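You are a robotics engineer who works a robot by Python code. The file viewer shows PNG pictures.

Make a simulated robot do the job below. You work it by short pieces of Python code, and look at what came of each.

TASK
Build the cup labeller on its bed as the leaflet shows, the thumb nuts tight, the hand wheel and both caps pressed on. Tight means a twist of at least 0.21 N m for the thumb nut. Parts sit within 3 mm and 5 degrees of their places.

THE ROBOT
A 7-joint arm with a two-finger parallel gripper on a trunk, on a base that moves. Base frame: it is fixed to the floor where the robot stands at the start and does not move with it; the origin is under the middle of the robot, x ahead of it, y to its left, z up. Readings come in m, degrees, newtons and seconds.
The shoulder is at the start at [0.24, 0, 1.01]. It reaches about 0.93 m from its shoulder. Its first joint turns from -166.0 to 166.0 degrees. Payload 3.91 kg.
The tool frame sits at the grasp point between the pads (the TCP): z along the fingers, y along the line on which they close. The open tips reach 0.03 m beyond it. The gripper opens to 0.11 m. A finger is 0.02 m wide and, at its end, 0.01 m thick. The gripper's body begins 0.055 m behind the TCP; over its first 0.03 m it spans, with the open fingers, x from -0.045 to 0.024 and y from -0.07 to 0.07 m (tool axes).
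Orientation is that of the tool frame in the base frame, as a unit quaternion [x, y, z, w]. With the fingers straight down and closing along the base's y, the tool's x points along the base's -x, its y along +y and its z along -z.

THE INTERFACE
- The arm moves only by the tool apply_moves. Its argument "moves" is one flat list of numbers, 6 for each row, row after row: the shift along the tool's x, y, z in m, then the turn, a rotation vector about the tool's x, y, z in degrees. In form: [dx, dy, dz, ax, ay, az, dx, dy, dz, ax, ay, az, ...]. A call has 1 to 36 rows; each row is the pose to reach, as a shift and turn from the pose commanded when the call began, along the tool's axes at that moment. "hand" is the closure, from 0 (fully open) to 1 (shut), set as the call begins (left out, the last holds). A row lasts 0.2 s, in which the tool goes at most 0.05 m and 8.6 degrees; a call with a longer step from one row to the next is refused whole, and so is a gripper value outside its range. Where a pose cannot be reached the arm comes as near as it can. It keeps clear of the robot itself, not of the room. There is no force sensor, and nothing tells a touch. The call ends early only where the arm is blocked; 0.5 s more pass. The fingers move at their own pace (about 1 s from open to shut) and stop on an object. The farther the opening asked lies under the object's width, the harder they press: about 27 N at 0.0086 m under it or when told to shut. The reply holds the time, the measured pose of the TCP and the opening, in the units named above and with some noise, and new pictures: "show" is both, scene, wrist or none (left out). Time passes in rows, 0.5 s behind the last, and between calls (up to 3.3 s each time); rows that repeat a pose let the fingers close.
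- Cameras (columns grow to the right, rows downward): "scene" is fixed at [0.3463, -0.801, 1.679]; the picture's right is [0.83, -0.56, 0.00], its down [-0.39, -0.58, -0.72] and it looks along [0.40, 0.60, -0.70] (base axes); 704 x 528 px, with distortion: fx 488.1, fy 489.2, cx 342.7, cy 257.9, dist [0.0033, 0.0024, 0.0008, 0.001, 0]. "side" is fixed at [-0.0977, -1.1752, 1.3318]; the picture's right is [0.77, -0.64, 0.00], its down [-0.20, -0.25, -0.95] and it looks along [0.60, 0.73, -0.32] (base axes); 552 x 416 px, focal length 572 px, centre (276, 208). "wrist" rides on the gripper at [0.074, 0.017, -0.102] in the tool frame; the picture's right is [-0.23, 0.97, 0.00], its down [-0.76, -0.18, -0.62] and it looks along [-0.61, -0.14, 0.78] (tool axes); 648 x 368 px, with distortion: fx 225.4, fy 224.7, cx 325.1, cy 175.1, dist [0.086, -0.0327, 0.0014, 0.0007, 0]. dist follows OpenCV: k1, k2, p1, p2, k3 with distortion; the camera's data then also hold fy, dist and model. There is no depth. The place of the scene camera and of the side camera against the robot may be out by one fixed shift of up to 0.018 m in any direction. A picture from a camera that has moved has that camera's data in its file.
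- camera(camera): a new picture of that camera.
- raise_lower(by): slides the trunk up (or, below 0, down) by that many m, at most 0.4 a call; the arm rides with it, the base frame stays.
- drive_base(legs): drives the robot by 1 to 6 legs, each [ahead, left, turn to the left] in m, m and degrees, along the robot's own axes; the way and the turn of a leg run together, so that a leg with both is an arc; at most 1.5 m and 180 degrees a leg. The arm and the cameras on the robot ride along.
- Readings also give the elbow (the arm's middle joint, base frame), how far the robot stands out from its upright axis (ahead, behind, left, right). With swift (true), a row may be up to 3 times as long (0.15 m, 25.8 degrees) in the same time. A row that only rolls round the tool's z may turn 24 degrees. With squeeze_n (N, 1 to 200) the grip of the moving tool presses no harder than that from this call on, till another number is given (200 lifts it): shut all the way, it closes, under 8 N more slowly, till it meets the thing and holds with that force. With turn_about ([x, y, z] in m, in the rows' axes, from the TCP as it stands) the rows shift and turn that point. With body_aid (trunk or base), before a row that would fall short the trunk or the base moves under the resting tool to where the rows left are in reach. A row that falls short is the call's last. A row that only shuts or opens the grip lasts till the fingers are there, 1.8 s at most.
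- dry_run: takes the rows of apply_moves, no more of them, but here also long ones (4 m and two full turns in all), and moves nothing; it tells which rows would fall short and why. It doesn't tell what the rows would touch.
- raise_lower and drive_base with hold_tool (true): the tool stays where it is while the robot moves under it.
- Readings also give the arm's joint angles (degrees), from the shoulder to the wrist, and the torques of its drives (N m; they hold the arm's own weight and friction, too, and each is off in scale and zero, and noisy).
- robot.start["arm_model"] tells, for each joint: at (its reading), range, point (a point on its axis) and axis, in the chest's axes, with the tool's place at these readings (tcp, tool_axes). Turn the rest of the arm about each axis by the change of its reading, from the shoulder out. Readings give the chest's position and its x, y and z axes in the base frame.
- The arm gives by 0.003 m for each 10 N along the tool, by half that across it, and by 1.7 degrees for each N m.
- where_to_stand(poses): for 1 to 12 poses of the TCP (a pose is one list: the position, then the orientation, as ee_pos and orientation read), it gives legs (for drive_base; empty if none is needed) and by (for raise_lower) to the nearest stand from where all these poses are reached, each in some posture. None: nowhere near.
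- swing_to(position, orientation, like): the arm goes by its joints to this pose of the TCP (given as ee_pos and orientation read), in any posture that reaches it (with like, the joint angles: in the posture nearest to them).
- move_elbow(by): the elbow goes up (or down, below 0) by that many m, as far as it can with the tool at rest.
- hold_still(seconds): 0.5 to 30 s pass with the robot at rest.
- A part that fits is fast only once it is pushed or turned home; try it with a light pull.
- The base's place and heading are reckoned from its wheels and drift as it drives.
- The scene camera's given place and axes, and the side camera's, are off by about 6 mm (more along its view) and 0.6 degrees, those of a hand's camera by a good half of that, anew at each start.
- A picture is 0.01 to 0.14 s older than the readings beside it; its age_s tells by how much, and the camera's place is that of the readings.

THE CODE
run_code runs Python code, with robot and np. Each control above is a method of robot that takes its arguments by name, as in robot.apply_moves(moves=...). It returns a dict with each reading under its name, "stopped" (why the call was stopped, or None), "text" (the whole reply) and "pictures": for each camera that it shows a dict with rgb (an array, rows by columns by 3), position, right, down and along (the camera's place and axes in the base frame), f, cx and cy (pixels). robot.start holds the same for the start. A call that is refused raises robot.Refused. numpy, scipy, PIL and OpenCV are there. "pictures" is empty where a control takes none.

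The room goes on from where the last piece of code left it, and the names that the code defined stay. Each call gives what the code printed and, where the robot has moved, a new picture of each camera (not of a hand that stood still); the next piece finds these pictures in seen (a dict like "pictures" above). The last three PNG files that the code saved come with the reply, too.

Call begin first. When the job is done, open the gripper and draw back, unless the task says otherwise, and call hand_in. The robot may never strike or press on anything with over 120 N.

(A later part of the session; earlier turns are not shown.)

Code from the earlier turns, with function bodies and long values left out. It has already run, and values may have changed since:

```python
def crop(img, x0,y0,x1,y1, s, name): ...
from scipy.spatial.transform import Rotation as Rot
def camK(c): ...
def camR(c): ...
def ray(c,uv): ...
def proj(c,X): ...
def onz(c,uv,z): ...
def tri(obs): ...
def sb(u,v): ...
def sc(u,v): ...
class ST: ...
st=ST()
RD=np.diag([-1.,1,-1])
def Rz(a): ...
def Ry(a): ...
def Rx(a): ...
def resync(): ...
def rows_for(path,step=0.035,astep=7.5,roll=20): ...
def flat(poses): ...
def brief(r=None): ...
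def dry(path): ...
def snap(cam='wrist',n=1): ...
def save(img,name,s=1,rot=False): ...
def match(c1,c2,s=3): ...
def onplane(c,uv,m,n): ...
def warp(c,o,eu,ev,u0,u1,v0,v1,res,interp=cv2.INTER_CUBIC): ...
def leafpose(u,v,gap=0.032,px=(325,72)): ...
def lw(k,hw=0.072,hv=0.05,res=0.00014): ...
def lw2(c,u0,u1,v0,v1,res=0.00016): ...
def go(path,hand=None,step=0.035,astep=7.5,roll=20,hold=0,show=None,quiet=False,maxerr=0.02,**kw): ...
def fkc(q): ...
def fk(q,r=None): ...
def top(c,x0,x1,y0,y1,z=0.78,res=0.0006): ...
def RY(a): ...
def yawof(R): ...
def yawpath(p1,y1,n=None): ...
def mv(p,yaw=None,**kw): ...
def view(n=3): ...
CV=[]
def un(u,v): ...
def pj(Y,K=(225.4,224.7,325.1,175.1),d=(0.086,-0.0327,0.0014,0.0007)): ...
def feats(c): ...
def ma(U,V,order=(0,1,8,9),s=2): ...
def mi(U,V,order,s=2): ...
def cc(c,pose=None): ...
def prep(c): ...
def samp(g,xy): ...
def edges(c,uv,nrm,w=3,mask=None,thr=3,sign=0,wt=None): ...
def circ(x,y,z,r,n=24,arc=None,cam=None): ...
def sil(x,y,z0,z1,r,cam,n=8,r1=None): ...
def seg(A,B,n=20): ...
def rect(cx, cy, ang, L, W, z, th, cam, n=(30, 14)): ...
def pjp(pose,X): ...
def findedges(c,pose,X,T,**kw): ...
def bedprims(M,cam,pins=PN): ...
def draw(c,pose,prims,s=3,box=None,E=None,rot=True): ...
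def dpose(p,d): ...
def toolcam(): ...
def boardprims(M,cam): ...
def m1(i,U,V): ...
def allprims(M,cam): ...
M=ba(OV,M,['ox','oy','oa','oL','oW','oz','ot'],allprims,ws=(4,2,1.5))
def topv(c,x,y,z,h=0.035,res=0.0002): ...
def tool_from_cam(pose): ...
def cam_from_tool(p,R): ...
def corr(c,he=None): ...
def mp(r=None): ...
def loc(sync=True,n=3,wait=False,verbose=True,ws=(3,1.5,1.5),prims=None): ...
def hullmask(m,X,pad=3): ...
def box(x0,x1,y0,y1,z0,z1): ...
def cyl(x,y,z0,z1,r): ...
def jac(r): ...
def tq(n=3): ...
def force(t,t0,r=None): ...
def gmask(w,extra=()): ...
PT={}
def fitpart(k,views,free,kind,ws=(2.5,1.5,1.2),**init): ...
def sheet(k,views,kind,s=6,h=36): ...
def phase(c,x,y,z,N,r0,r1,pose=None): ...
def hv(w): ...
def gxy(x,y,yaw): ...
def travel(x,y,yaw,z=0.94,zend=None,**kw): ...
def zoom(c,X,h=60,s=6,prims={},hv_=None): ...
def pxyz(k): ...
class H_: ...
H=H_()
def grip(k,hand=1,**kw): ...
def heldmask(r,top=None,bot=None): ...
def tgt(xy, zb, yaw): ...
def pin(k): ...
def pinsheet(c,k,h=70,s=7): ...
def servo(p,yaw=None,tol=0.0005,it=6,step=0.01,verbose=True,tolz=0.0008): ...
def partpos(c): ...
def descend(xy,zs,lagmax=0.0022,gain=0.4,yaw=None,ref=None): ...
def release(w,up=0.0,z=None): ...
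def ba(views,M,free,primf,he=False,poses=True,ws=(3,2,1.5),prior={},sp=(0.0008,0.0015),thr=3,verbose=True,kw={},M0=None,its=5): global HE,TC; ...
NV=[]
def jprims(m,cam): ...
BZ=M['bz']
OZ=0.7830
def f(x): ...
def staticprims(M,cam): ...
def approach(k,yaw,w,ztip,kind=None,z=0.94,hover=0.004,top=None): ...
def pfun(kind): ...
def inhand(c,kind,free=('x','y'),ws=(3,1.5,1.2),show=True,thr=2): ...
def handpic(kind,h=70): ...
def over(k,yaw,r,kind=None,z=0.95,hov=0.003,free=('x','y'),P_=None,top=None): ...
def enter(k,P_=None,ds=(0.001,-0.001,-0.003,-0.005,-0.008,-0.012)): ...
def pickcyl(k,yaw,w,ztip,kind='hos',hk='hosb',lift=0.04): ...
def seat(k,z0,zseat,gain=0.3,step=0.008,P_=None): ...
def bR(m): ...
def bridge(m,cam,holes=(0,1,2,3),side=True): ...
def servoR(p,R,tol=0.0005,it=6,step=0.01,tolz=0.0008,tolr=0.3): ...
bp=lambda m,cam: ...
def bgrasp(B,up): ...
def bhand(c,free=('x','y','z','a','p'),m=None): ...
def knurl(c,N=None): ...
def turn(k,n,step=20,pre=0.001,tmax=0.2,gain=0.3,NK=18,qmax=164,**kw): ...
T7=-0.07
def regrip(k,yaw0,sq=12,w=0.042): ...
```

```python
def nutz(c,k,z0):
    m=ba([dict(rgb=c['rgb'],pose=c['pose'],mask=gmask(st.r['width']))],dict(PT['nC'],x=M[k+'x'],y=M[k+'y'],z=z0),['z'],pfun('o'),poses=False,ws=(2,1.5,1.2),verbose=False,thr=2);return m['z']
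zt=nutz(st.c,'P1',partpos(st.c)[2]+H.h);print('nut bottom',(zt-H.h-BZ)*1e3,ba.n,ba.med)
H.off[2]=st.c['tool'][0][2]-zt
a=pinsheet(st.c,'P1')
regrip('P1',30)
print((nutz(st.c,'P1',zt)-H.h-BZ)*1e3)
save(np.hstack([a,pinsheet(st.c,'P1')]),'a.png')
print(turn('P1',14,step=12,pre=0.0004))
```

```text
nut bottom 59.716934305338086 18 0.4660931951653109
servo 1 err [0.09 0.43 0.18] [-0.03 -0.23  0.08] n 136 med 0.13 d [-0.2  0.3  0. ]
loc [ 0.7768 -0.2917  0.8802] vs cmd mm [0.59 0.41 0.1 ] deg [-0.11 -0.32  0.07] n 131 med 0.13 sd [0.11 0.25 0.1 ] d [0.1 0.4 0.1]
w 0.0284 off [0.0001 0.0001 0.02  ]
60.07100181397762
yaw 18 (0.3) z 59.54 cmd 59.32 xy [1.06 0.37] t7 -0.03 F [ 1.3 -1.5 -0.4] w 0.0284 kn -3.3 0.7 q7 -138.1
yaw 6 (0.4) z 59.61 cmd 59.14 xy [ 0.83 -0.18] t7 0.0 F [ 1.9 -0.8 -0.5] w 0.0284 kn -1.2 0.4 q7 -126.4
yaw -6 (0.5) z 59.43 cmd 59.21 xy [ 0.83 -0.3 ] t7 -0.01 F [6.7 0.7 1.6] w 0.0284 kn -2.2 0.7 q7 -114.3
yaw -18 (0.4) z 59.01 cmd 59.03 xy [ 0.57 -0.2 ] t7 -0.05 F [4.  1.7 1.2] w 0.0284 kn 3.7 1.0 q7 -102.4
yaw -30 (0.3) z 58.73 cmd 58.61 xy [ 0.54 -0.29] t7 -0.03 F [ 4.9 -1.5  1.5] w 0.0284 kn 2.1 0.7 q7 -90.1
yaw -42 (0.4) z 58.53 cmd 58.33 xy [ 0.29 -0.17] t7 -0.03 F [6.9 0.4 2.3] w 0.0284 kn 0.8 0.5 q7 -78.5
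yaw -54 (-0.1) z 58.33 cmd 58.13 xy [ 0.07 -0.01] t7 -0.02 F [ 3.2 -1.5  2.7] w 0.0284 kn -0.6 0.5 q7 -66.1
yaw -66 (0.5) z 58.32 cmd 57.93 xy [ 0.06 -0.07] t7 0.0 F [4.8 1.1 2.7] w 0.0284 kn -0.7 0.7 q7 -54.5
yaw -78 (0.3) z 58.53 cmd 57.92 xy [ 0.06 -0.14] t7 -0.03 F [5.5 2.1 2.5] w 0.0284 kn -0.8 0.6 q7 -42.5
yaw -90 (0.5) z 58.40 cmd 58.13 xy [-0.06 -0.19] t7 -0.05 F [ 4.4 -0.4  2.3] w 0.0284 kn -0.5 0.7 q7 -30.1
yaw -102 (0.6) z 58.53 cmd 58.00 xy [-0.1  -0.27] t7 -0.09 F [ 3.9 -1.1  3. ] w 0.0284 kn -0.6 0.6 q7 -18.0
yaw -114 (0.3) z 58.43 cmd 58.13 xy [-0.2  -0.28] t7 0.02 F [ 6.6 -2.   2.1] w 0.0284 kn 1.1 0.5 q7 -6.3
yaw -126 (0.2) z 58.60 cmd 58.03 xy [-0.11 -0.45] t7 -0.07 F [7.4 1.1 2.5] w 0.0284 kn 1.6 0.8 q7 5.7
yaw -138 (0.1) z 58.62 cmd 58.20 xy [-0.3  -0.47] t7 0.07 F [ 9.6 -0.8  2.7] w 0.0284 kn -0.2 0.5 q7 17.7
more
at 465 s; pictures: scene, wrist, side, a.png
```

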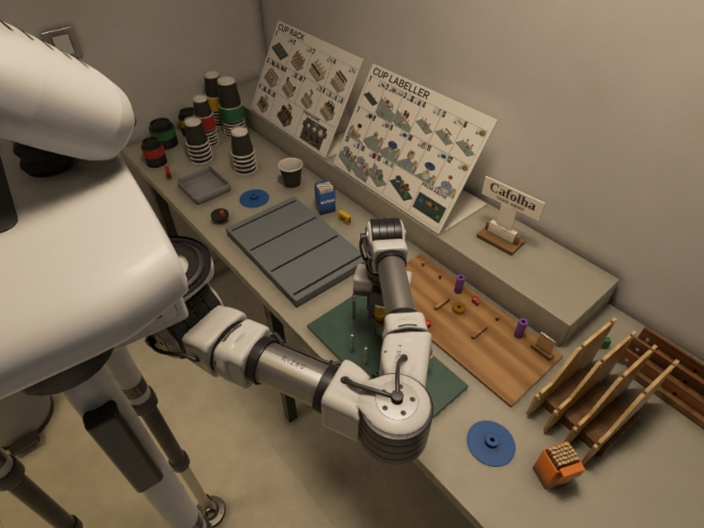

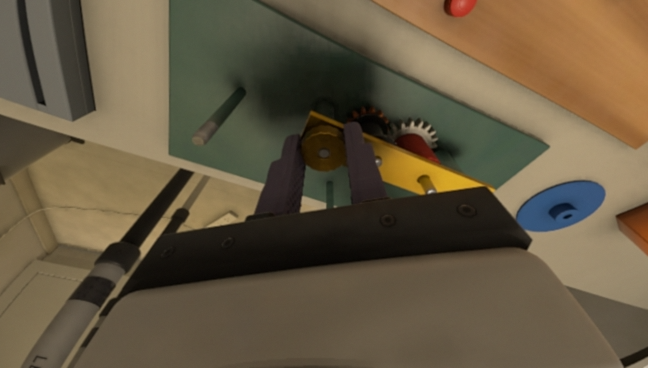

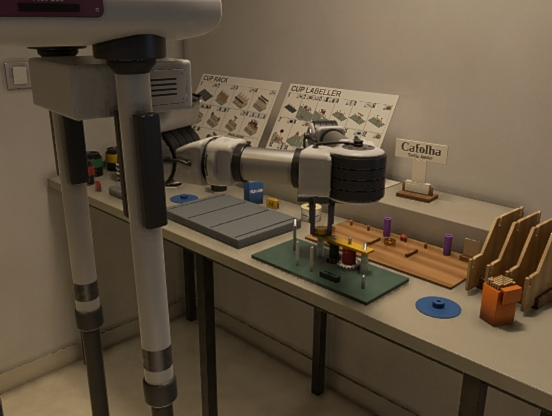

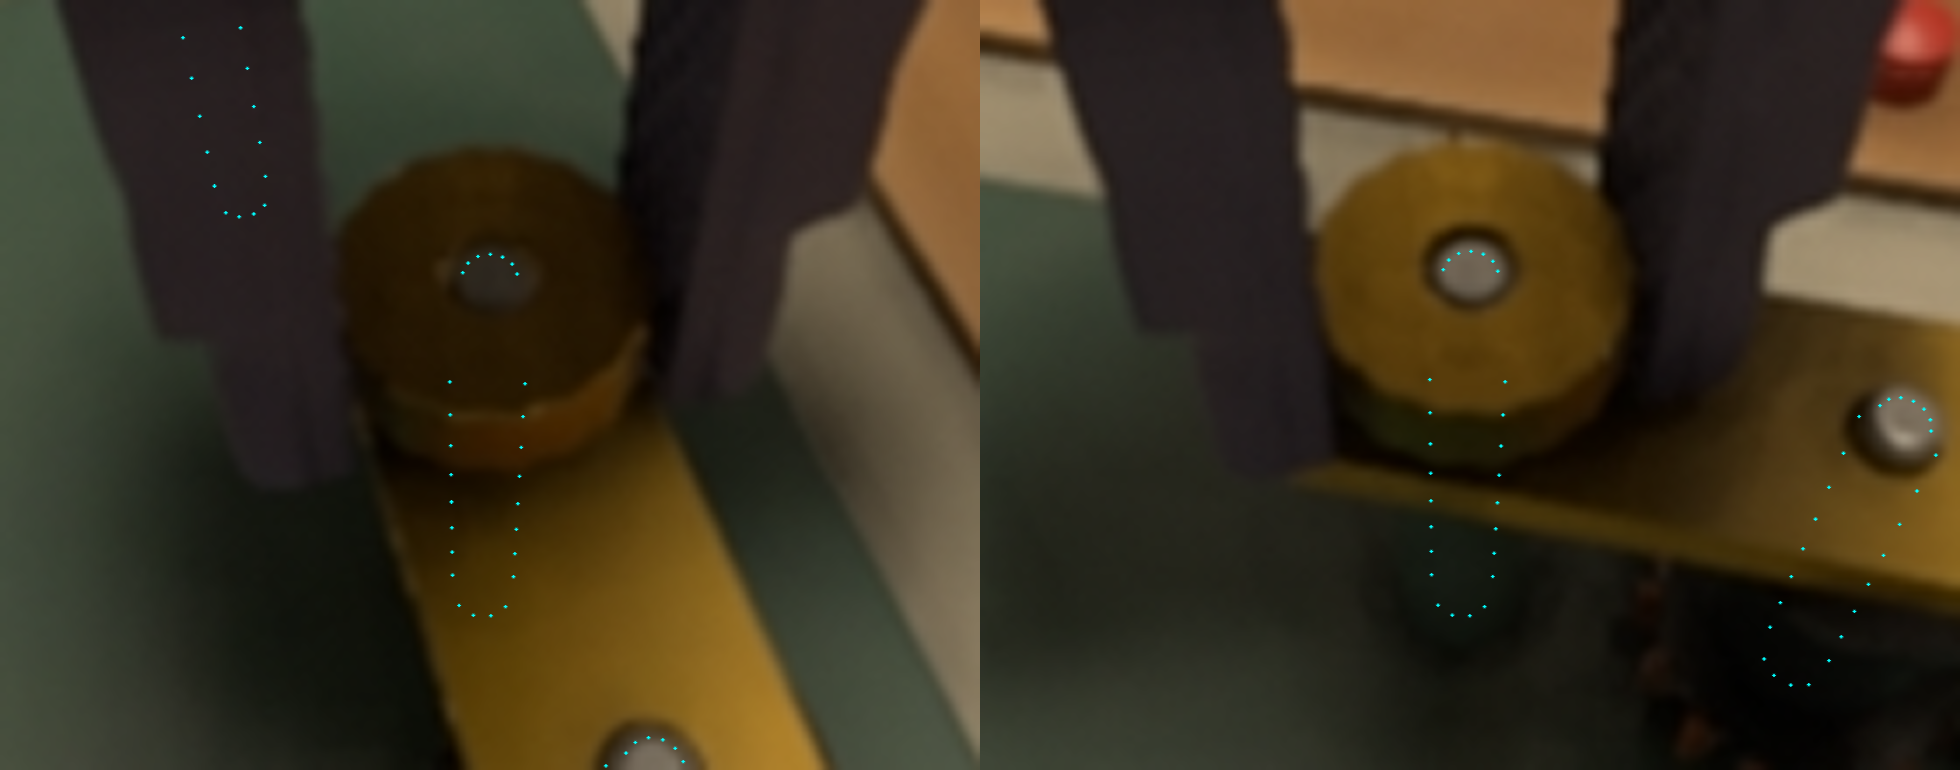

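```python
zt=nutz(st.c,'P1',partpos(st.c)[2]+H.h+0.001);print('nut bottom',(zt-H.h-BZ)*1e3,ba.n,ba.med)
def nuttop(c,k,zt,res=0.00012,h=0.019):
    im=warp(cc(c),np.array([M[k+'x'],M[k+'y'],zt]),np.array([0,-1.,0]),np.array([-1.,0,0]),-h,h-1e-9,-h,h-1e-9,res).astype(float)
    return np.clip(255*(im/np.percentile(im,97))**0.8,0,255).astype(np.uint8)
mv(st.p,hand=hv(0.042),hold=3,quiet=True);st.mask=gmask(st.r['width'],[cyl(0,0,0.02,0.035,0.016)])
H.off[2]=0.0245;c=servo(tgt(pin('P1'),zt-H.h,-90),-90,tol=0.0006);ims=[nuttop(loc(sync=False,n=8),'P1',zt)]
st.t0=np.array(st.r['joint torques'])
mv(st.p,hand=1,hold=6,quiet=True,squeeze_n=20);heldmask(0.016);st.c=loc(sync=False,n=8);ims.append(nuttop(st.c,'P1',zt))
for i in range(6):
    turn('P1',1,step=7,pre=0.0002);ims.append(nuttop(loc(sync=False,n=8,verbose=False),'P1',zt))
save(np.vstack([np.hstack(ims[:4]),np.hstack(ims[4:])]),'a.png')
```

```text
nut bottom 59.25440614145649 17 0.35209703855095703
servo 4 err [ 0.33  0.14 -0.71] [ 0.09  0.12 -0.03] n 220 med 0.16 d [-0.8 -0.8  0.4]
loc [ 0.7763 -0.292   0.8835] vs cmd mm [ 0.32  0.13 -0.72] deg [ 0.1   0.12 -0.03] n 217 med 0.17 sd [0.15 0.12 0.09] d [-0.8 -0.9  0.4]
loc [ 0.7757 -0.2916  0.8832] vs cmd mm [-0.22  0.58 -1.05] deg [-0.16 -0.18  0.04] n 230 med 0.16 sd [0.14 0.12 0.09] d [0.1 0.5 0.4]
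yaw -97 (0.5) z 58.21 cmd 58.25 xy [-0.06  0.51] t7 -0.04 F [ 2.4  3.5 -0.7] w 0.0291 kn 7.8 0.3 q7 -23.2
yaw -104 (0.5) z 58.25 cmd 58.01 xy [-0.01  0.56] t7 -0.03 F [ 2.1  3.2 -0.2] w 0.0291 kn 5.5 0.5 q7 -16.4
yaw -111 (0.5) z 58.24 cmd 58.05 xy [0.14 0.52] t7 0.0 F [2.  3.8 1.1] w 0.0291 kn 6.0 0.6 q7 -9.7
yaw -118 (0.4) z 58.09 cmd 58.04 xy [0.07 0.33] t7 -0.02 F [ 5.1  1.6 -0.4] w 0.0291 kn 6.7 0.6 q7 -2.5
yaw -125 (0.5) z 58.19 cmd 57.89 xy [0.31 0.17] t7 0.0 F [ 4.6  1.6 -0.7] w 0.0291 kn 6.4 0.9 q7 4.5
yaw -132 (0.8) z 58.69 cmd 57.99 xy [1.07 0.09] t7 -0.01 F [ 5.1  2.3 -0.9] w 0.0291 kn 6.3 0.7 q7 11.4
at 477 s; pictures: scene, wrist, side, a.png
```

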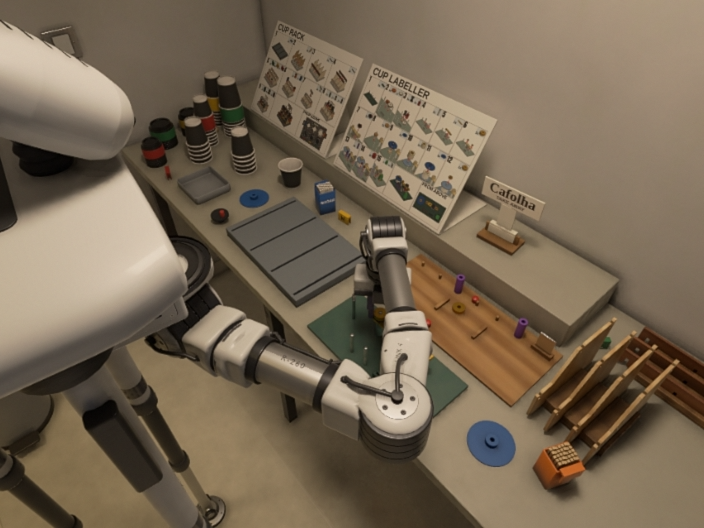

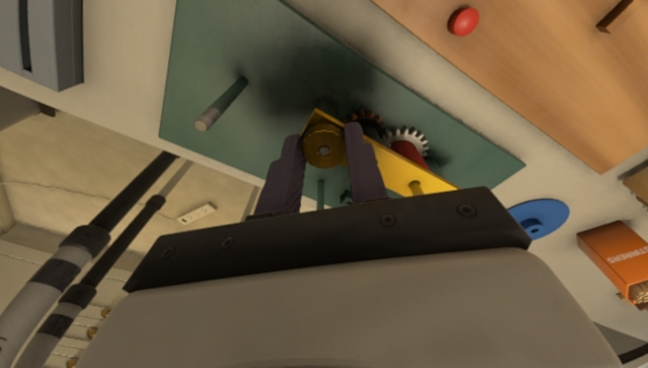

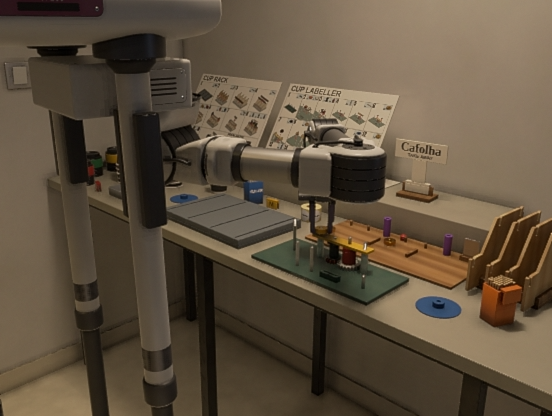

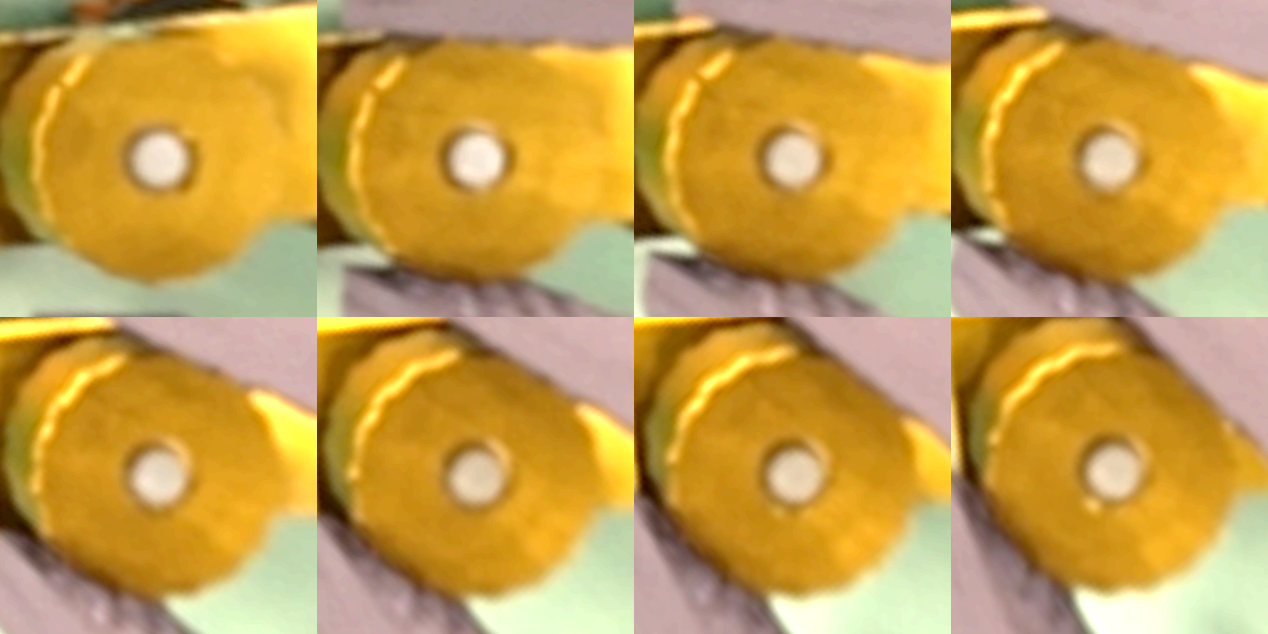

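```python
def rimr(c,pose,x,y,z,a,mask=None):
    X=np.c_[x+0.0148*np.cos(a),y+0.0148*np.sin(a),np.full(len(a),z)];X2=np.c_[x+0.0158*np.cos(a),y+0.0158*np.sin(a),np.full(len(a),z)]
    u=pjp(pose,X);n=pjp(pose,X2)-u;s=np.linalg.norm(n,axis=1);n/=s[:,None]
    e,ok,b=edges(c,u,n,w=2,mask=mask,thr=1.5);return ((e-u)*n).sum(1)/s,ok,b
a=np.radians(np.arange(0,360,2.))
for c,k in ((CV[2],'nA'),(NV[2],'nB'),(CV[3],'nB')):
    r_,ok,b=rimr(c,c['pose'],*pxyz(k),a);r_=np.clip(r_-np.median(r_),-0.7,0.7)*ok
    print([(n,round(float(abs((r_*np.exp(1j*n*a)).mean())),3)) for n in range(14,25)])
def knurl(c,N=18):
    d=dict(rgb=c['rgb']);pose=cam_from_tool(np.zeros(3),RD);o=RD@H.off;Fs=0
    for a0 in (0,180):
        a=np.radians(a0+np.arange(-50,50,2.));r_,ok,b=rimr(d,pose,o[0],o[1],o[2],a,mask=np.full((368,648),255,np.uint8))
        if ok.sum()<20: continue
        w=ok*np.minimum(b,10);pf=np.polyfit(a,r_,2,w=w);r_=np.clip(r_-np.polyval(pf,a),-0.5,0.5);Fs+=(r_*w*np.exp(1j*N*a)).sum()/500
    return np.degrees(np.angle(Fs))/N,abs(Fs)*10
def turn(k,n,step=20,tmax=0.15,gain=0.3,qmax=166,pitch=0.0015,**kw):
    P_=pin(k);c=st.c
    for i in range(n):
        if st.r['joint angles'][6]+step>qmax: print('wrist end');return 'end'
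        q=partpos(c);e=(q-P_)[:2];st.p=st.p+np.r_[np.clip(gain*e,-0.0004,0.0004),0]
        rv=Rot.from_matrix(c['tool'][1]@st.R.T).as_rotvec();rv[2]=0;st.R=Rot.from_rotvec(0.3*rv).as_matrix()@st.R
        zc=tgt(P_,0,st.yaw-step);zc[2]=st.p[2]-pitch*step/360
        mv(zc,st.yaw-step,quiet=True,astep=7,**kw);c=loc(sync=False,verbose=False);st.c=c;q=partpos(c);t=st.r['joint torques']
        F=force(t,st.t0);zn=nutz(c,k,q[2]+H.h)
        print('yaw %.0f (%.1f) z %.2f nut %.1f'%(st.yaw,(yawof(c['tool'][1])-st.yaw+180)%360-180,(q[2]-BZ)*1e3,(zn-H.h-BZ)*1e3),'xy',np.round((q-P_)[:2]*1e3,1),'t7',t[6],'F',F[:3].round(1),'w',st.r['width'],'kn %.1f %.1f'%knurl(c),'q7',st.r['joint angles'][6])
        if t[6]-T7>tmax: return 'tight'
    return 'more'
H.off[2]=st.c['tool'][0][2]-zt
mv(st.p,quiet=True,squeeze_n=12,hold=1)
print(turn('P1',10,step=25))
```

```text
[(14, 0.009), (15, 0.003), (16, 0.018), (17, 0.018), (18, 0.046), (19, 0.018), (20, 0.011), (21, 0.012), (22, 0.002), (23, 0.01), (24, 0.005)]
[(14, 0.01), (15, 0.004), (16, 0.008), (17, 0.018), (18, 0.042), (19, 0.03), (20, 0.003), (21, 0.013), (22, 0.002), (23, 0.006), (24, 0.004)]
[(14, 0.007), (15, 0.003), (16, 0.005), (17, 0.004), (18, 0.059), (19, 0.008), (20, 0.01), (21, 0.002), (22, 0.006), (23, 0.006), (24, 0.007)]
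yaw -157 (0.4) z 58.69 nut 59.1 xy [ 0.6 -0.6] t7 -0.06 F [3.5 1.7 0.4] w 0.0295 kn 7.9 1.0 q7 36.4
yaw -182 (0.4) z 58.52 nut 59.2 xy [ 0.  -0.3] t7 -0.04 F [ 3.5 -0.1  2.5] w 0.0295 kn 0.4 0.6 q7 61.6
yaw -207 (0.1) z 58.19 nut 59.4 xy [-0.4  0. ] t7 -0.03 F [ 5.1 -1.8 -0.9] w 0.0295 kn 7.6 1.1 q7 87.0
yaw -232 (0.1) z 57.94 nut 59.1 xy [-0.5  0.4] t7 0.01 F [ 5.  -1.3  2. ] w 0.0295 kn 8.7 1.3 q7 111.8
yaw -257 (0.8) z 57.80 nut 58.8 xy [-0.2  0.5] t7 -0.03 F [ 2.9  0.2 -1.4] w 0.0295 kn 9.0 1.3 q7 136.4
yaw -282 (0.3) z 57.59 nut 58.3 xy [0.2 0.6] t7 -0.02 F [ 3.8  0.  -1.1] w 0.0295 kn 7.4 1.0 q7 161.7
wrist end
end
at 485 s; pictures: scene, wrist, side
```

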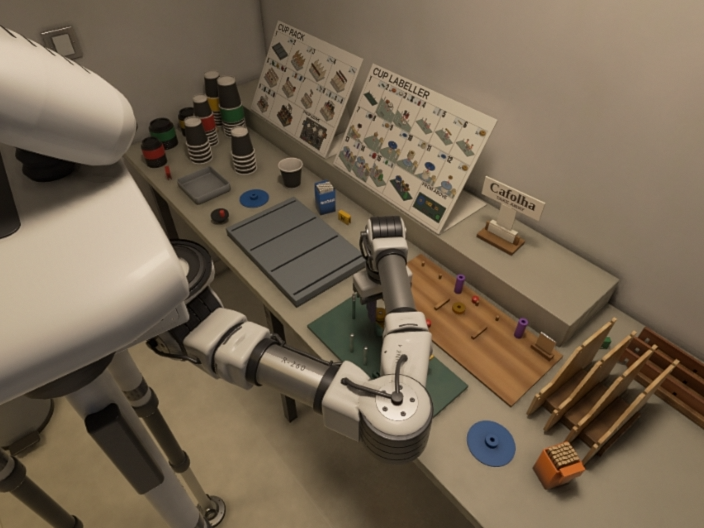

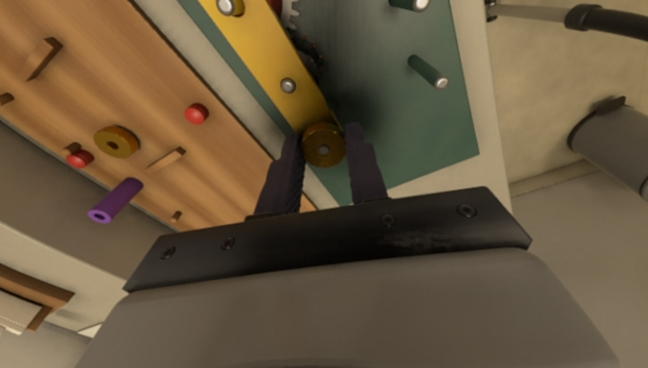

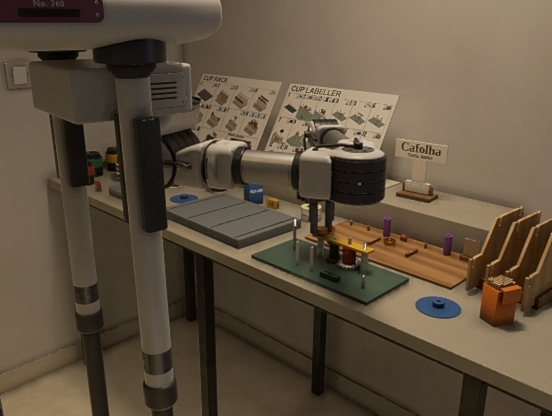

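```python
def regrip(k,yaw0,zb,sq=12,w=0.042,dz=0.0242):
    P_=pin(k)
    mv(st.p,hand=hv(w),hold=3,quiet=True);st.mask=gmask(st.r['width'],[cyl(0,0,0.02,0.037,0.016)]);c=loc(verbose=False)
    H.off=np.array([0.0001,0.0001,dz])
    n=max(1,int(np.ceil(abs(yaw0-st.yaw)/80)));ys=np.linspace(st.yaw,yaw0,n+1)[1:]
    for y in ys:
        mv(tgt(P_,zb+0.001,y),y,quiet=True);c=loc(verbose=False)
    c=servo(tgt(P_,zb,yaw0),yaw0,tol=0.0006,tolz=0.0006,it=8);st.t0=np.array(st.r['joint torques'])
    zt=nutz(c,k,zb+H.h);print('nut bottom %.2f'%((zt-H.h-BZ)*1e3),ba.n)
    mv(st.p,hand=1,hold=6,quiet=True,squeeze_n=sq);heldmask(0.016);c=loc(sync=False,verbose=False);st.c=c
    H.off[2]=c['tool'][0][2]-zt;print('w',st.r['width'],'off',H.off,'kn %.1f %.1f'%knurl(c))
regrip('P1',35,BZ+0.0584)
print(turn('P1',20,step=15))
```

```text
servo 4 err [-0.28  0.21  0.06] [-0.12  0.02  0.18] n 171 med 0.18 d [1.4 0.1 1.2]
nut bottom 58.80 32
w 0.0287 off [0.0001 0.0001 0.0238] kn -7.4 1.5
yaw 20 (-0.2) z 58.79 nut 58.6 xy [-0.1 -0.3] t7 -0.07 F [ 0.3 -0.6  2.2] w 0.0286 kn -6.1 1.7 q7 -140.0
yaw 5 (0.3) z 58.56 nut 58.5 xy [-0.2 -0.2] t7 -0.03 F [-2.4  0.8  2.9] w 0.0286 kn -6.1 1.4 q7 -125.3
yaw -10 (0.0) z 58.34 nut 58.4 xy [-0.1 -0.1] t7 -0.04 F [-0.1 -0.7  2.7] w 0.0286 kn -6.4 1.7 q7 -110.1
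yaw -25 (0.0) z 58.07 nut 58.1 xy [-0.1  0.1] t7 -0.04 F [-0.  -0.6  2.7] w 0.0286 kn -4.9 0.8 q7 -95.2
yaw -40 (0.4) z 57.93 nut 57.9 xy [0.  0.2] t7 -0.08 F [ 0.6 -0.6  3. ] w 0.0286 kn -6.9 1.0 q7 -80.1
yaw -55 (0.6) z 57.82 nut 57.8 xy [-0.   0.2] t7 -0.02 F [ 0.4 -0.4  3.1] w 0.0286 kn -7.9 0.7 q7 -65.6
yaw -70 (-0.0) z 57.95 nut 56.6 xy [0.1 0.1] t7 -0.04 F [2.  1.3 0.6] w 0.0286 kn -6.9 0.4 q7 -50.0
yaw -85 (0.7) z 57.88 nut 56.7 xy [0.1 0.1] t7 -0.03 F [2.4 1.7 2.6] w 0.0286 kn -6.1 0.3 q7 -35.5
yaw -100 (-0.0) z 57.82 nut 57.1 xy [-0.1 -0. ] t7 -0.03 F [ 2.6  2.  -0.6] w 0.0286 kn 4.9 0.3 q7 -20.1
yaw -115 (-0.3) z 57.59 nut 58.0 xy [-0.2 -0.1] t7 -0.05 F [2.8 0.3 2.7] w 0.0286 kn 9.5 0.3 q7 -5.0
yaw -130 (0.1) z 57.67 nut 58.0 xy [-0.1 -0.3] t7 -0.02 F [2.2 2.2 2.3] w 0.0286 kn -7.0 0.3 q7 9.6
yaw -145 (-0.0) z 57.79 nut 58.4 xy [ 0.  -0.6] t7 0.0 F [2.7 1.6 1.9] w 0.0286 kn -6.9 0.7 q7 24.4
yaw -160 (0.1) z 57.51 nut 57.7 xy [ 0.2 -0.6] t7 -0.05 F [2.6 0.8 3.1] w 0.0286 kn -6.7 1.2 q7 39.5
yaw -175 (-0.0) z 57.60 nut 58.0 xy [-0.1 -0.6] t7 -0.05 F [ 1.6 -1.2  2.9] w 0.0286 kn -4.9 1.1 q7 54.8
yaw -190 (0.2) z 57.50 nut 58.2 xy [-0.4 -0.1] t7 -0.01 F [ 2.7 -1.1  2.5] w 0.0286 kn -2.8 1.1 q7 69.4
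yaw -205 (0.3) z 57.17 nut 58.2 xy [-0.6  0.2] t7 -0.04 F [-1.8 -2.9  3.1] w 0.0286 kn -5.1 1.0 q7 84.7
yaw -220 (0.4) z 56.91 nut 58.2 xy [-0.8  0.3] t7 -0.03 F [-0.  -1.   2.5] w 0.0286 kn -4.8 1.0 q7 99.7
yaw -235 (0.2) z 56.76 nut 58.0 xy [-0.5  0.5] t7 -0.03 F [-0.3 -2.1  0.3] w 0.0286 kn -4.4 1.0 q7 114.8
yaw -250 (0.2) z 56.59 nut 57.6 xy [-0.3  0.5] t7 -0.03 F [-2.4  0.8  3. ] w 0.0286 kn -5.0 1.0 q7 129.6
yaw -265 (0.1) z 56.52 nut 57.5 xy [-0.1  0.5] t7 -0.04 F [-1.4 -1.7  3.5] w 0.0286 kn -4.0 0.9 q7 144.8
more
at 522 s; pictures: scene, wrist, side
```

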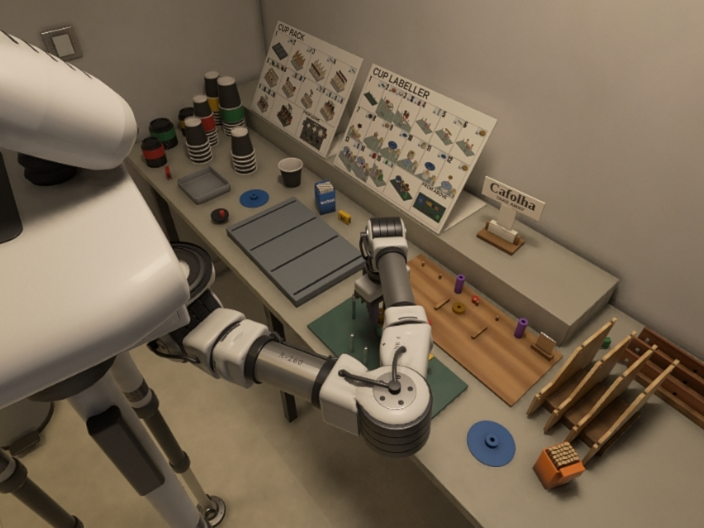

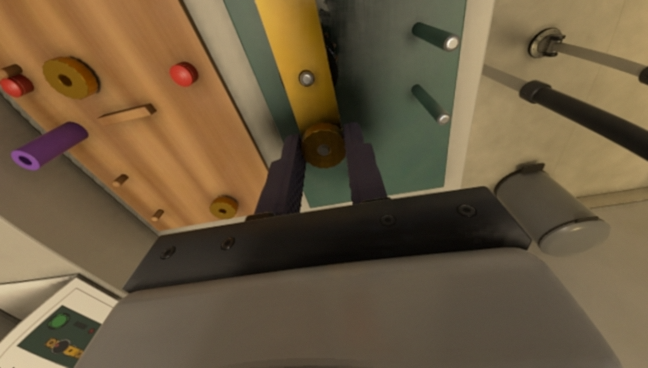

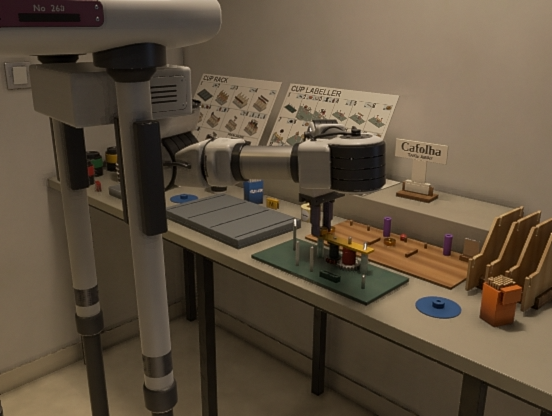

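```python
regrip('P1',35,BZ+0.0578)
print(turn('P1',22,step=14,pitch=0.001))
```

```text
servo 1 err [ 0.06  0.06 -0.21] [ 0.16 -0.22 -0.09] n 164 med 0.17 d [ 0.6 -0.3  0.5]
nut bottom 57.90 32
w 0.0284 off [0.0001 0.0001 0.0235] kn -4.5 1.8
yaw 21 (0.1) z 57.74 nut 57.8 xy [0.4 0. ] t7 -0.03 F [ 1.3  2.1 -0.8] w 0.0284 kn -5.0 1.5 q7 -141.1
yaw 7 (0.2) z 57.74 nut 57.7 xy [ 0.3 -0.2] t7 -0.07 F [-1.3  0.2 -2. ] w 0.0284 kn -4.3 1.6 q7 -127.4
yaw -7 (0.1) z 57.46 nut 57.4 xy [ 0.1 -0.1] t7 -0.07 F [ 1.2  2.2 -0.7] w 0.0284 kn -4.5 1.7 q7 -113.1
yaw -21 (0.2) z 57.13 nut 57.2 xy [ 0.2 -0. ] t7 -0.06 F [ 1.7  2.6 -1.5] w 0.0284 kn -5.0 2.0 q7 -99.3
yaw -35 (0.2) z 57.07 nut 57.2 xy [ 0.3 -0. ] t7 -0.06 F [-0.3  1.7 -1.7] w 0.0284 kn -4.7 1.4 q7 -85.3
yaw -49 (0.4) z 56.89 nut 56.7 xy [ 0.2 -0. ] t7 -0.04 F [ 4.4  1.9 -1.3] w 0.0284 kn -2.2 0.7 q7 -71.2
yaw -63 (0.7) z 56.99 nut 56.0 xy [ 0.1 -0. ] t7 -0.03 F [ 2.4  2.2 -4.2] w 0.0284 kn 6.0 0.2 q7 -57.4
yaw -77 (0.3) z 57.16 nut 57.0 xy [ 0.1 -0.2] t7 -0.04 F [ 0.4  3.6 -4. ] w 0.0284 kn -7.6 0.3 q7 -43.5
yaw -91 (0.3) z 57.05 nut 57.8 xy [-0.2 -0.3] t7 -0.02 F [ 0.8  3.  -1.7] w 0.0284 kn 9.0 0.5 q7 -29.5
yaw -105 (0.0) z 57.07 nut 57.1 xy [-0.2 -0.3] t7 -0.01 F [ 2.9  2.5 -1.5] w 0.0284 kn -7.3 0.6 q7 -15.3
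yaw -119 (0.2) z 57.12 nut 57.1 xy [-0.3 -0.6] t7 -0.03 F [ 1.4  3.1 -0.9] w 0.0284 kn -6.4 0.5 q7 -1.8
yaw -133 (-0.2) z 57.22 nut 57.2 xy [-0.3 -0.6] t7 0.01 F [ 2.8  1.4 -1.2] w 0.0284 kn -3.8 0.8 q7 12.4
yaw -147 (-0.2) z 57.23 nut 57.4 xy [-0.4 -0.7] t7 0.03 F [ 1.2 -0.8 -3. ] w 0.0284 kn -3.8 0.9 q7 26.6
yaw -161 (-0.1) z 57.27 nut 57.1 xy [-0.2 -0.6] t7 0.06 F [ 0.9 -0.5 -3.6] w 0.0284 kn -4.1 1.1 q7 40.5
yaw -175 (0.1) z 57.32 nut 57.0 xy [-0.1 -0.7] t7 0.09 F [-1.   0.2 -1.2] w 0.0284 kn -3.8 1.2 q7 54.3
tight
at 551 s; pictures: scene, wrist, side
```

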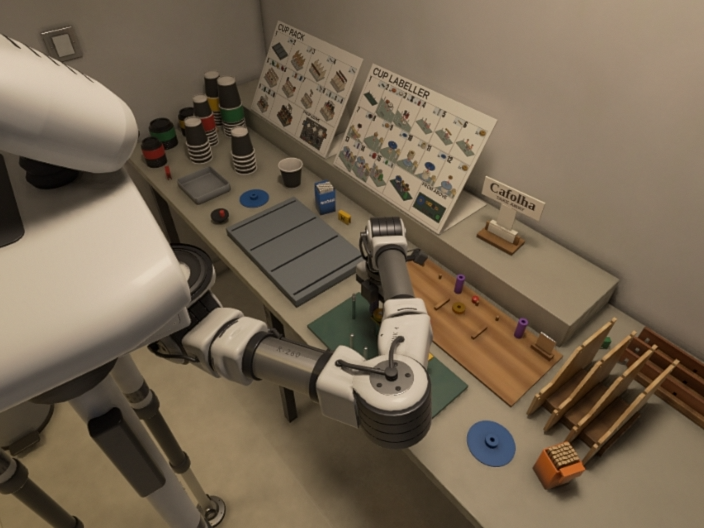

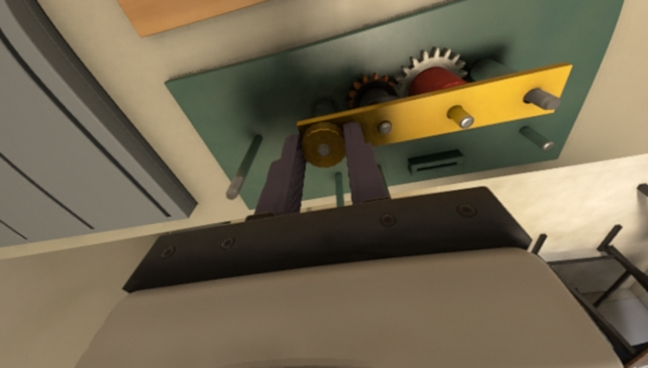

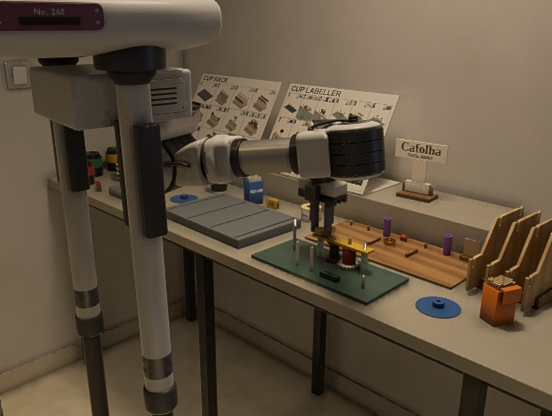

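```python
T7=-0.04
mv(st.p,quiet=True,squeeze_n=22,hold=1)
print(turn('P1',14,step=8,pitch=0.0005,tmax=0.33))
print(tq(4))
```

```text
yaw -183 (0.1) z 57.25 nut 57.0 xy [-0.4 -0.3] t7 0.1 F [-3.9 -1.7 -0.9] w 0.0286 kn -3.9 1.2 q7 62.3
yaw -191 (0.5) z 57.28 nut 57.1 xy [-0.4 -0. ] t7 0.13 F [-3.2 -2.4 -0.5] w 0.0286 kn -4.1 1.3 q7 70.0
yaw -199 (0.6) z 57.13 nut 57.2 xy [-0.5  0.1] t7 0.14 F [ 0.6 -1.5 -3.1] w 0.0286 kn -3.6 1.1 q7 77.9
yaw -207 (0.2) z 57.04 nut 57.3 xy [-0.8  0.1] t7 0.15 F [ 0.7 -0.6 -3.7] w 0.0286 kn -3.9 1.1 q7 86.2
yaw -215 (-0.0) z 56.94 nut 57.2 xy [-0.7  0.3] t7 0.06 F [-1.4  1.  -7.5] w 0.0286 kn -4.0 1.0 q7 94.1
yaw -223 (0.6) z 56.90 nut 57.2 xy [-0.6  0.4] t7 0.18 F [-5.9 -2.3 -5.9] w 0.0286 kn -4.2 1.2 q7 101.8
yaw -231 (0.5) z 56.88 nut 56.9 xy [-0.5  0.5] t7 0.21 F [-2.7  0.8 -6.9] w 0.0284 kn -3.9 1.1 q7 109.7
yaw -239 (0.5) z 56.90 nut 56.9 xy [-0.5  0.5] t7 0.2 F [-4.7  0.1 -6.3] w 0.0286 kn -3.8 1.1 q7 117.6
yaw -247 (0.5) z 56.73 nut 56.6 xy [-0.3  0.4] t7 0.25 F [-6.1  1.7 -4.4] w 0.0286 kn -3.4 1.0 q7 125.4
yaw -255 (0.7) z 56.85 nut 56.7 xy [-0. -0.] t7 0.22 F [-7.4 -1.5 -3.5] w 0.0286 kn -0.7 0.9 q7 133.4
yaw -263 (0.2) z 57.15 nut 56.7 xy [ 0.1 -0.7] t7 0.08 F [-5.8 -1.7 -2.3] w 0.029 kn 5.8 1.0 q7 141.5
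yaw -271 (0.4) z 57.56 nut 56.7 xy [ 0.  -0.3] t7 0.01 F [-8.8 -0.6 -2.8] w 0.029 kn -5.0 0.9 q7 149.5
yaw -279 (0.2) z 57.95 nut 56.6 xy [0.1 0. ] t7 0.1 F [-9.  -1.1 -3.3] w 0.0285 kn 3.9 1.1 q7 157.2
yaw -287 (0.1) z 58.08 nut 56.5 xy [0.4 0.9] t7 -0.02 F [-2.3  4.   3.2] w 0.0285 kn 2.6 0.5 q7 165.4
more
[ 1.495  12.31    5.1775 -1.0325 -0.2225  0.555   0.03  ]
at 565 s; pictures: scene, wrist, side
```

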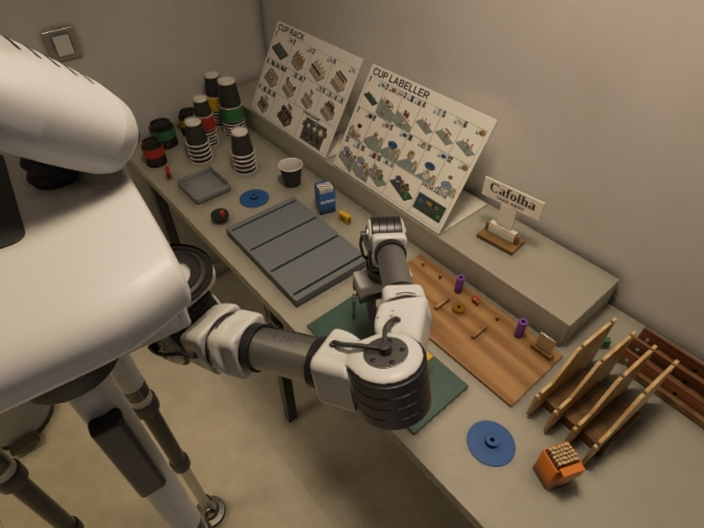

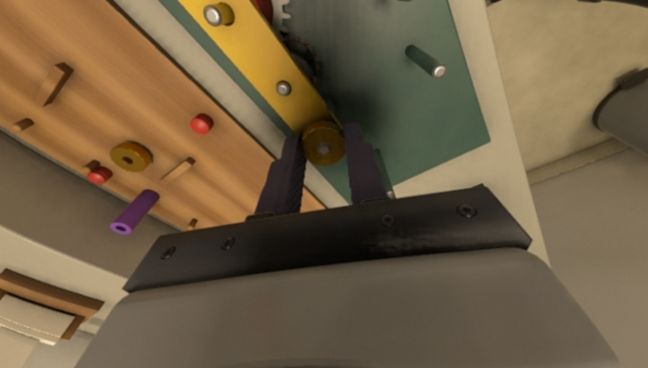

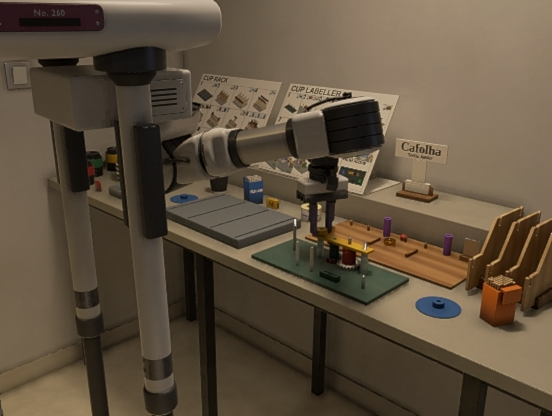

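```python
regrip('P1',-170,BZ+0.0570,sq=200)
print(turn('P1',8,step=3,pitch=0.0,tmax=0.34,gain=0.1))
```

```text
servo 1 err [-0.37 -0.02  0.41] [-0.11  0.17  0.24] n 122 med 0.14 d [0.1 0.  0.4]
nut bottom 56.93 32
w 0.0287 off [0.0001 0.0001 0.0248] kn -7.6 1.3
yaw -173 (0.9) z 56.93 nut 56.8 xy [ 0.  -0.5] t7 0.21 F [ 0.6 -0.3  2.2] w 0.0288 kn -6.3 1.2 q7 51.4
yaw -176 (0.9) z 56.82 nut 56.9 xy [-0.1 -0.4] t7 0.17 F [ 1.   0.1 -0.7] w 0.0286 kn -2.5 1.0 q7 54.4
yaw -179 (0.8) z 56.95 nut 56.9 xy [ 0.4 -0.4] t7 0.08 F [-0.4  2.4 -0.3] w 0.029 kn 0.1 1.4 q7 57.6
yaw -182 (0.7) z 56.80 nut 56.9 xy [ 0.3 -0.4] t7 0.06 F [0.8 3.  0.1] w 0.0289 kn -1.7 0.5 q7 60.7
yaw -185 (0.7) z 56.65 nut 56.8 xy [ 0.1 -0.2] t7 0.06 F [-0.1  0.7  1.4] w 0.0289 kn -0.9 0.7 q7 63.7
yaw -188 (0.7) z 56.56 nut 56.7 xy [ 0.2 -0.1] t7 0.01 F [ 0.5 -0.1  0.5] w 0.0288 kn 1.7 0.4 q7 66.7
yaw -191 (0.7) z 56.65 nut 57.0 xy [-0.  -0.1] t7 -0.07 F [-0.3  0.2 -0.2] w 0.0283 kn -6.8 0.2 q7 69.6
yaw -194 (0.8) z 56.89 nut 57.2 xy [-0.6 -0.2] t7 0.11 F [ 1.4  2.8 -0.4] w 0.0284 kn -4.6 1.1 q7 72.5
more
at 577 s; pictures: scene, wrist, side
```

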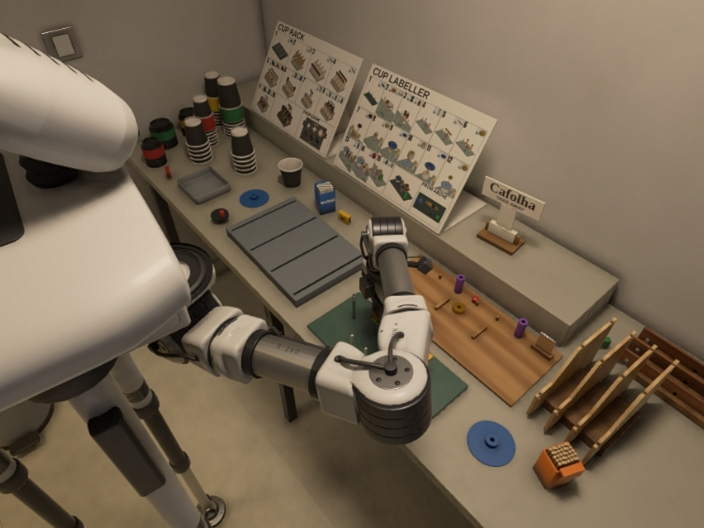

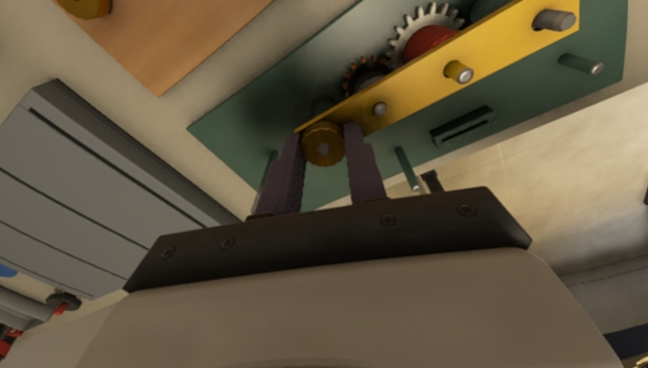

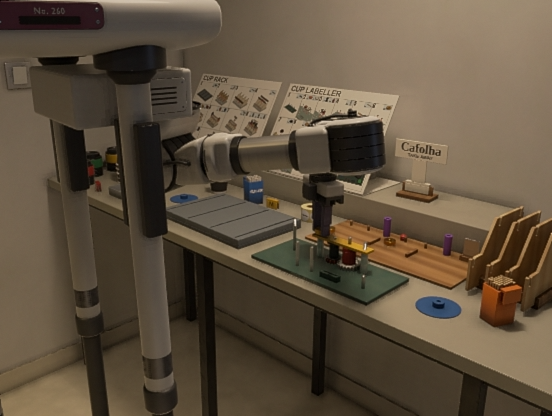

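```python
release(0.044,z=0.93)
travel(0.9,-0.34,-30,z=0.93)
c=approach('nB',-10,0.044,OZ+0.0025,kind='ho')
c=grip('nB',squeeze_n=200);H.h=PT['nB']['H'];H.m=None;inhand(c,'ho')
mv(st.p+[0,0,0.03],step=0.01,quiet=True);c=loc();m=inhand(c,'ho')
c=over('P4',15,0.016,'ho',z=0.94);print(st.r['joint angles'],st.r['joint torques']);st.t0=np.array(st.r['joint torques'])
zt=M['P4z']
ok=descend(pin('P4'),zt+np.array([0.001,-0.001,-0.003,-0.005,-0.007,-0.009,-0.0105,-0.012,-0.0135,-0.015]),lagmax=0.0022)
save(pinsheet(st.c,'P4'),'b.png')
```

```text
t 580.4 p [ 0.7755 -0.2918  0.9318] err mm [-0.5  0.2  1.8] deg [-0.1  0.   0.4] w 0.0444 q [68.4, 103.0, -86.3, 127.2, -77.5, 85.0, 71.5] 
t 585.6 p [ 0.9009 -0.3413  0.9278] err mm [ 0.9 -1.3 -2.2] deg [-0.1  0.3  0.3] w 0.0444 q [58.5, 94.4, -84.8, 100.8, -84.6, 94.5, -108.4] 
t 588.6 p [ 0.9711 -0.3407  0.8557] err mm [ 1.1  1.3 -0.5] deg [-0.4  0.3  0.1] w 0.0444 q [49.2, 89.2, -90.9, 85.0, -90.9, 89.3, -135.0] 
loc [ 0.9711 -0.3387  0.8554] vs cmd mm [ 1.07  3.38 -0.71] deg [-0.34  0.19  0.19] n 66 med 0.08 sd [0.23 0.14 0.11] d [-0.1  0.9  0.2]
nB n 52 med px 0.26 x=0.9701(0.06) y=-0.3418(0.07)
servo 1 err [ 0.2  -0.64 -0.46] [ 0.06 -0.14  0.19] n 52 med 0.10 d [ 0.2 -0.9  0.3]
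nB n 52 med px 0.34 x=0.9702(0.06) y=-0.3417(0.06)
servo 5 err [ 0.03 -0.53  7.72] [ 0.88 -0.41 -0.04] n 41 med 0.09 d [-0.   0.3  0.7]
grip w 0.0284 top dz in tool 0.0306 tool [ 0.9715 -0.3354  0.8274]
n 39 med px 0.33 x=-0.0005(0.07) y=0.0003(0.08)
t 596.7 p [ 0.9709 -0.338   0.8283] err mm [  0.8   4.  -21.5] deg [-1.5  0.7  0. ] w 0.0283 q [48.4, 86.2, -92.5, 84.3, -94.4, 88.8, -134.5] 
Traceback (most recent call last):
  File "code67", line 6, in <module>
    mv(st.p+[0,0,0.03],step=0.01,quiet=True);c=loc();m=inhand(c,'ho')
    ~~^^^^^^^^^^^^^^^^^^^^^^^^^^^^^^^^^^^^^^
  File "code15", line 10, in mv
    r=go(yawpath(np.array(p,float),yaw),**kw); st.yaw=yaw
  File "code9", line 15, in go
    brief(); resync(); raise RuntimeError('stopped/short')
                       ^^^^^^^^^^^^^^^^^^^^^^^^^^^^^^^^^^^
RuntimeError: stopped/short
at 597 s; pictures: scene, wrist, side, a.png
```

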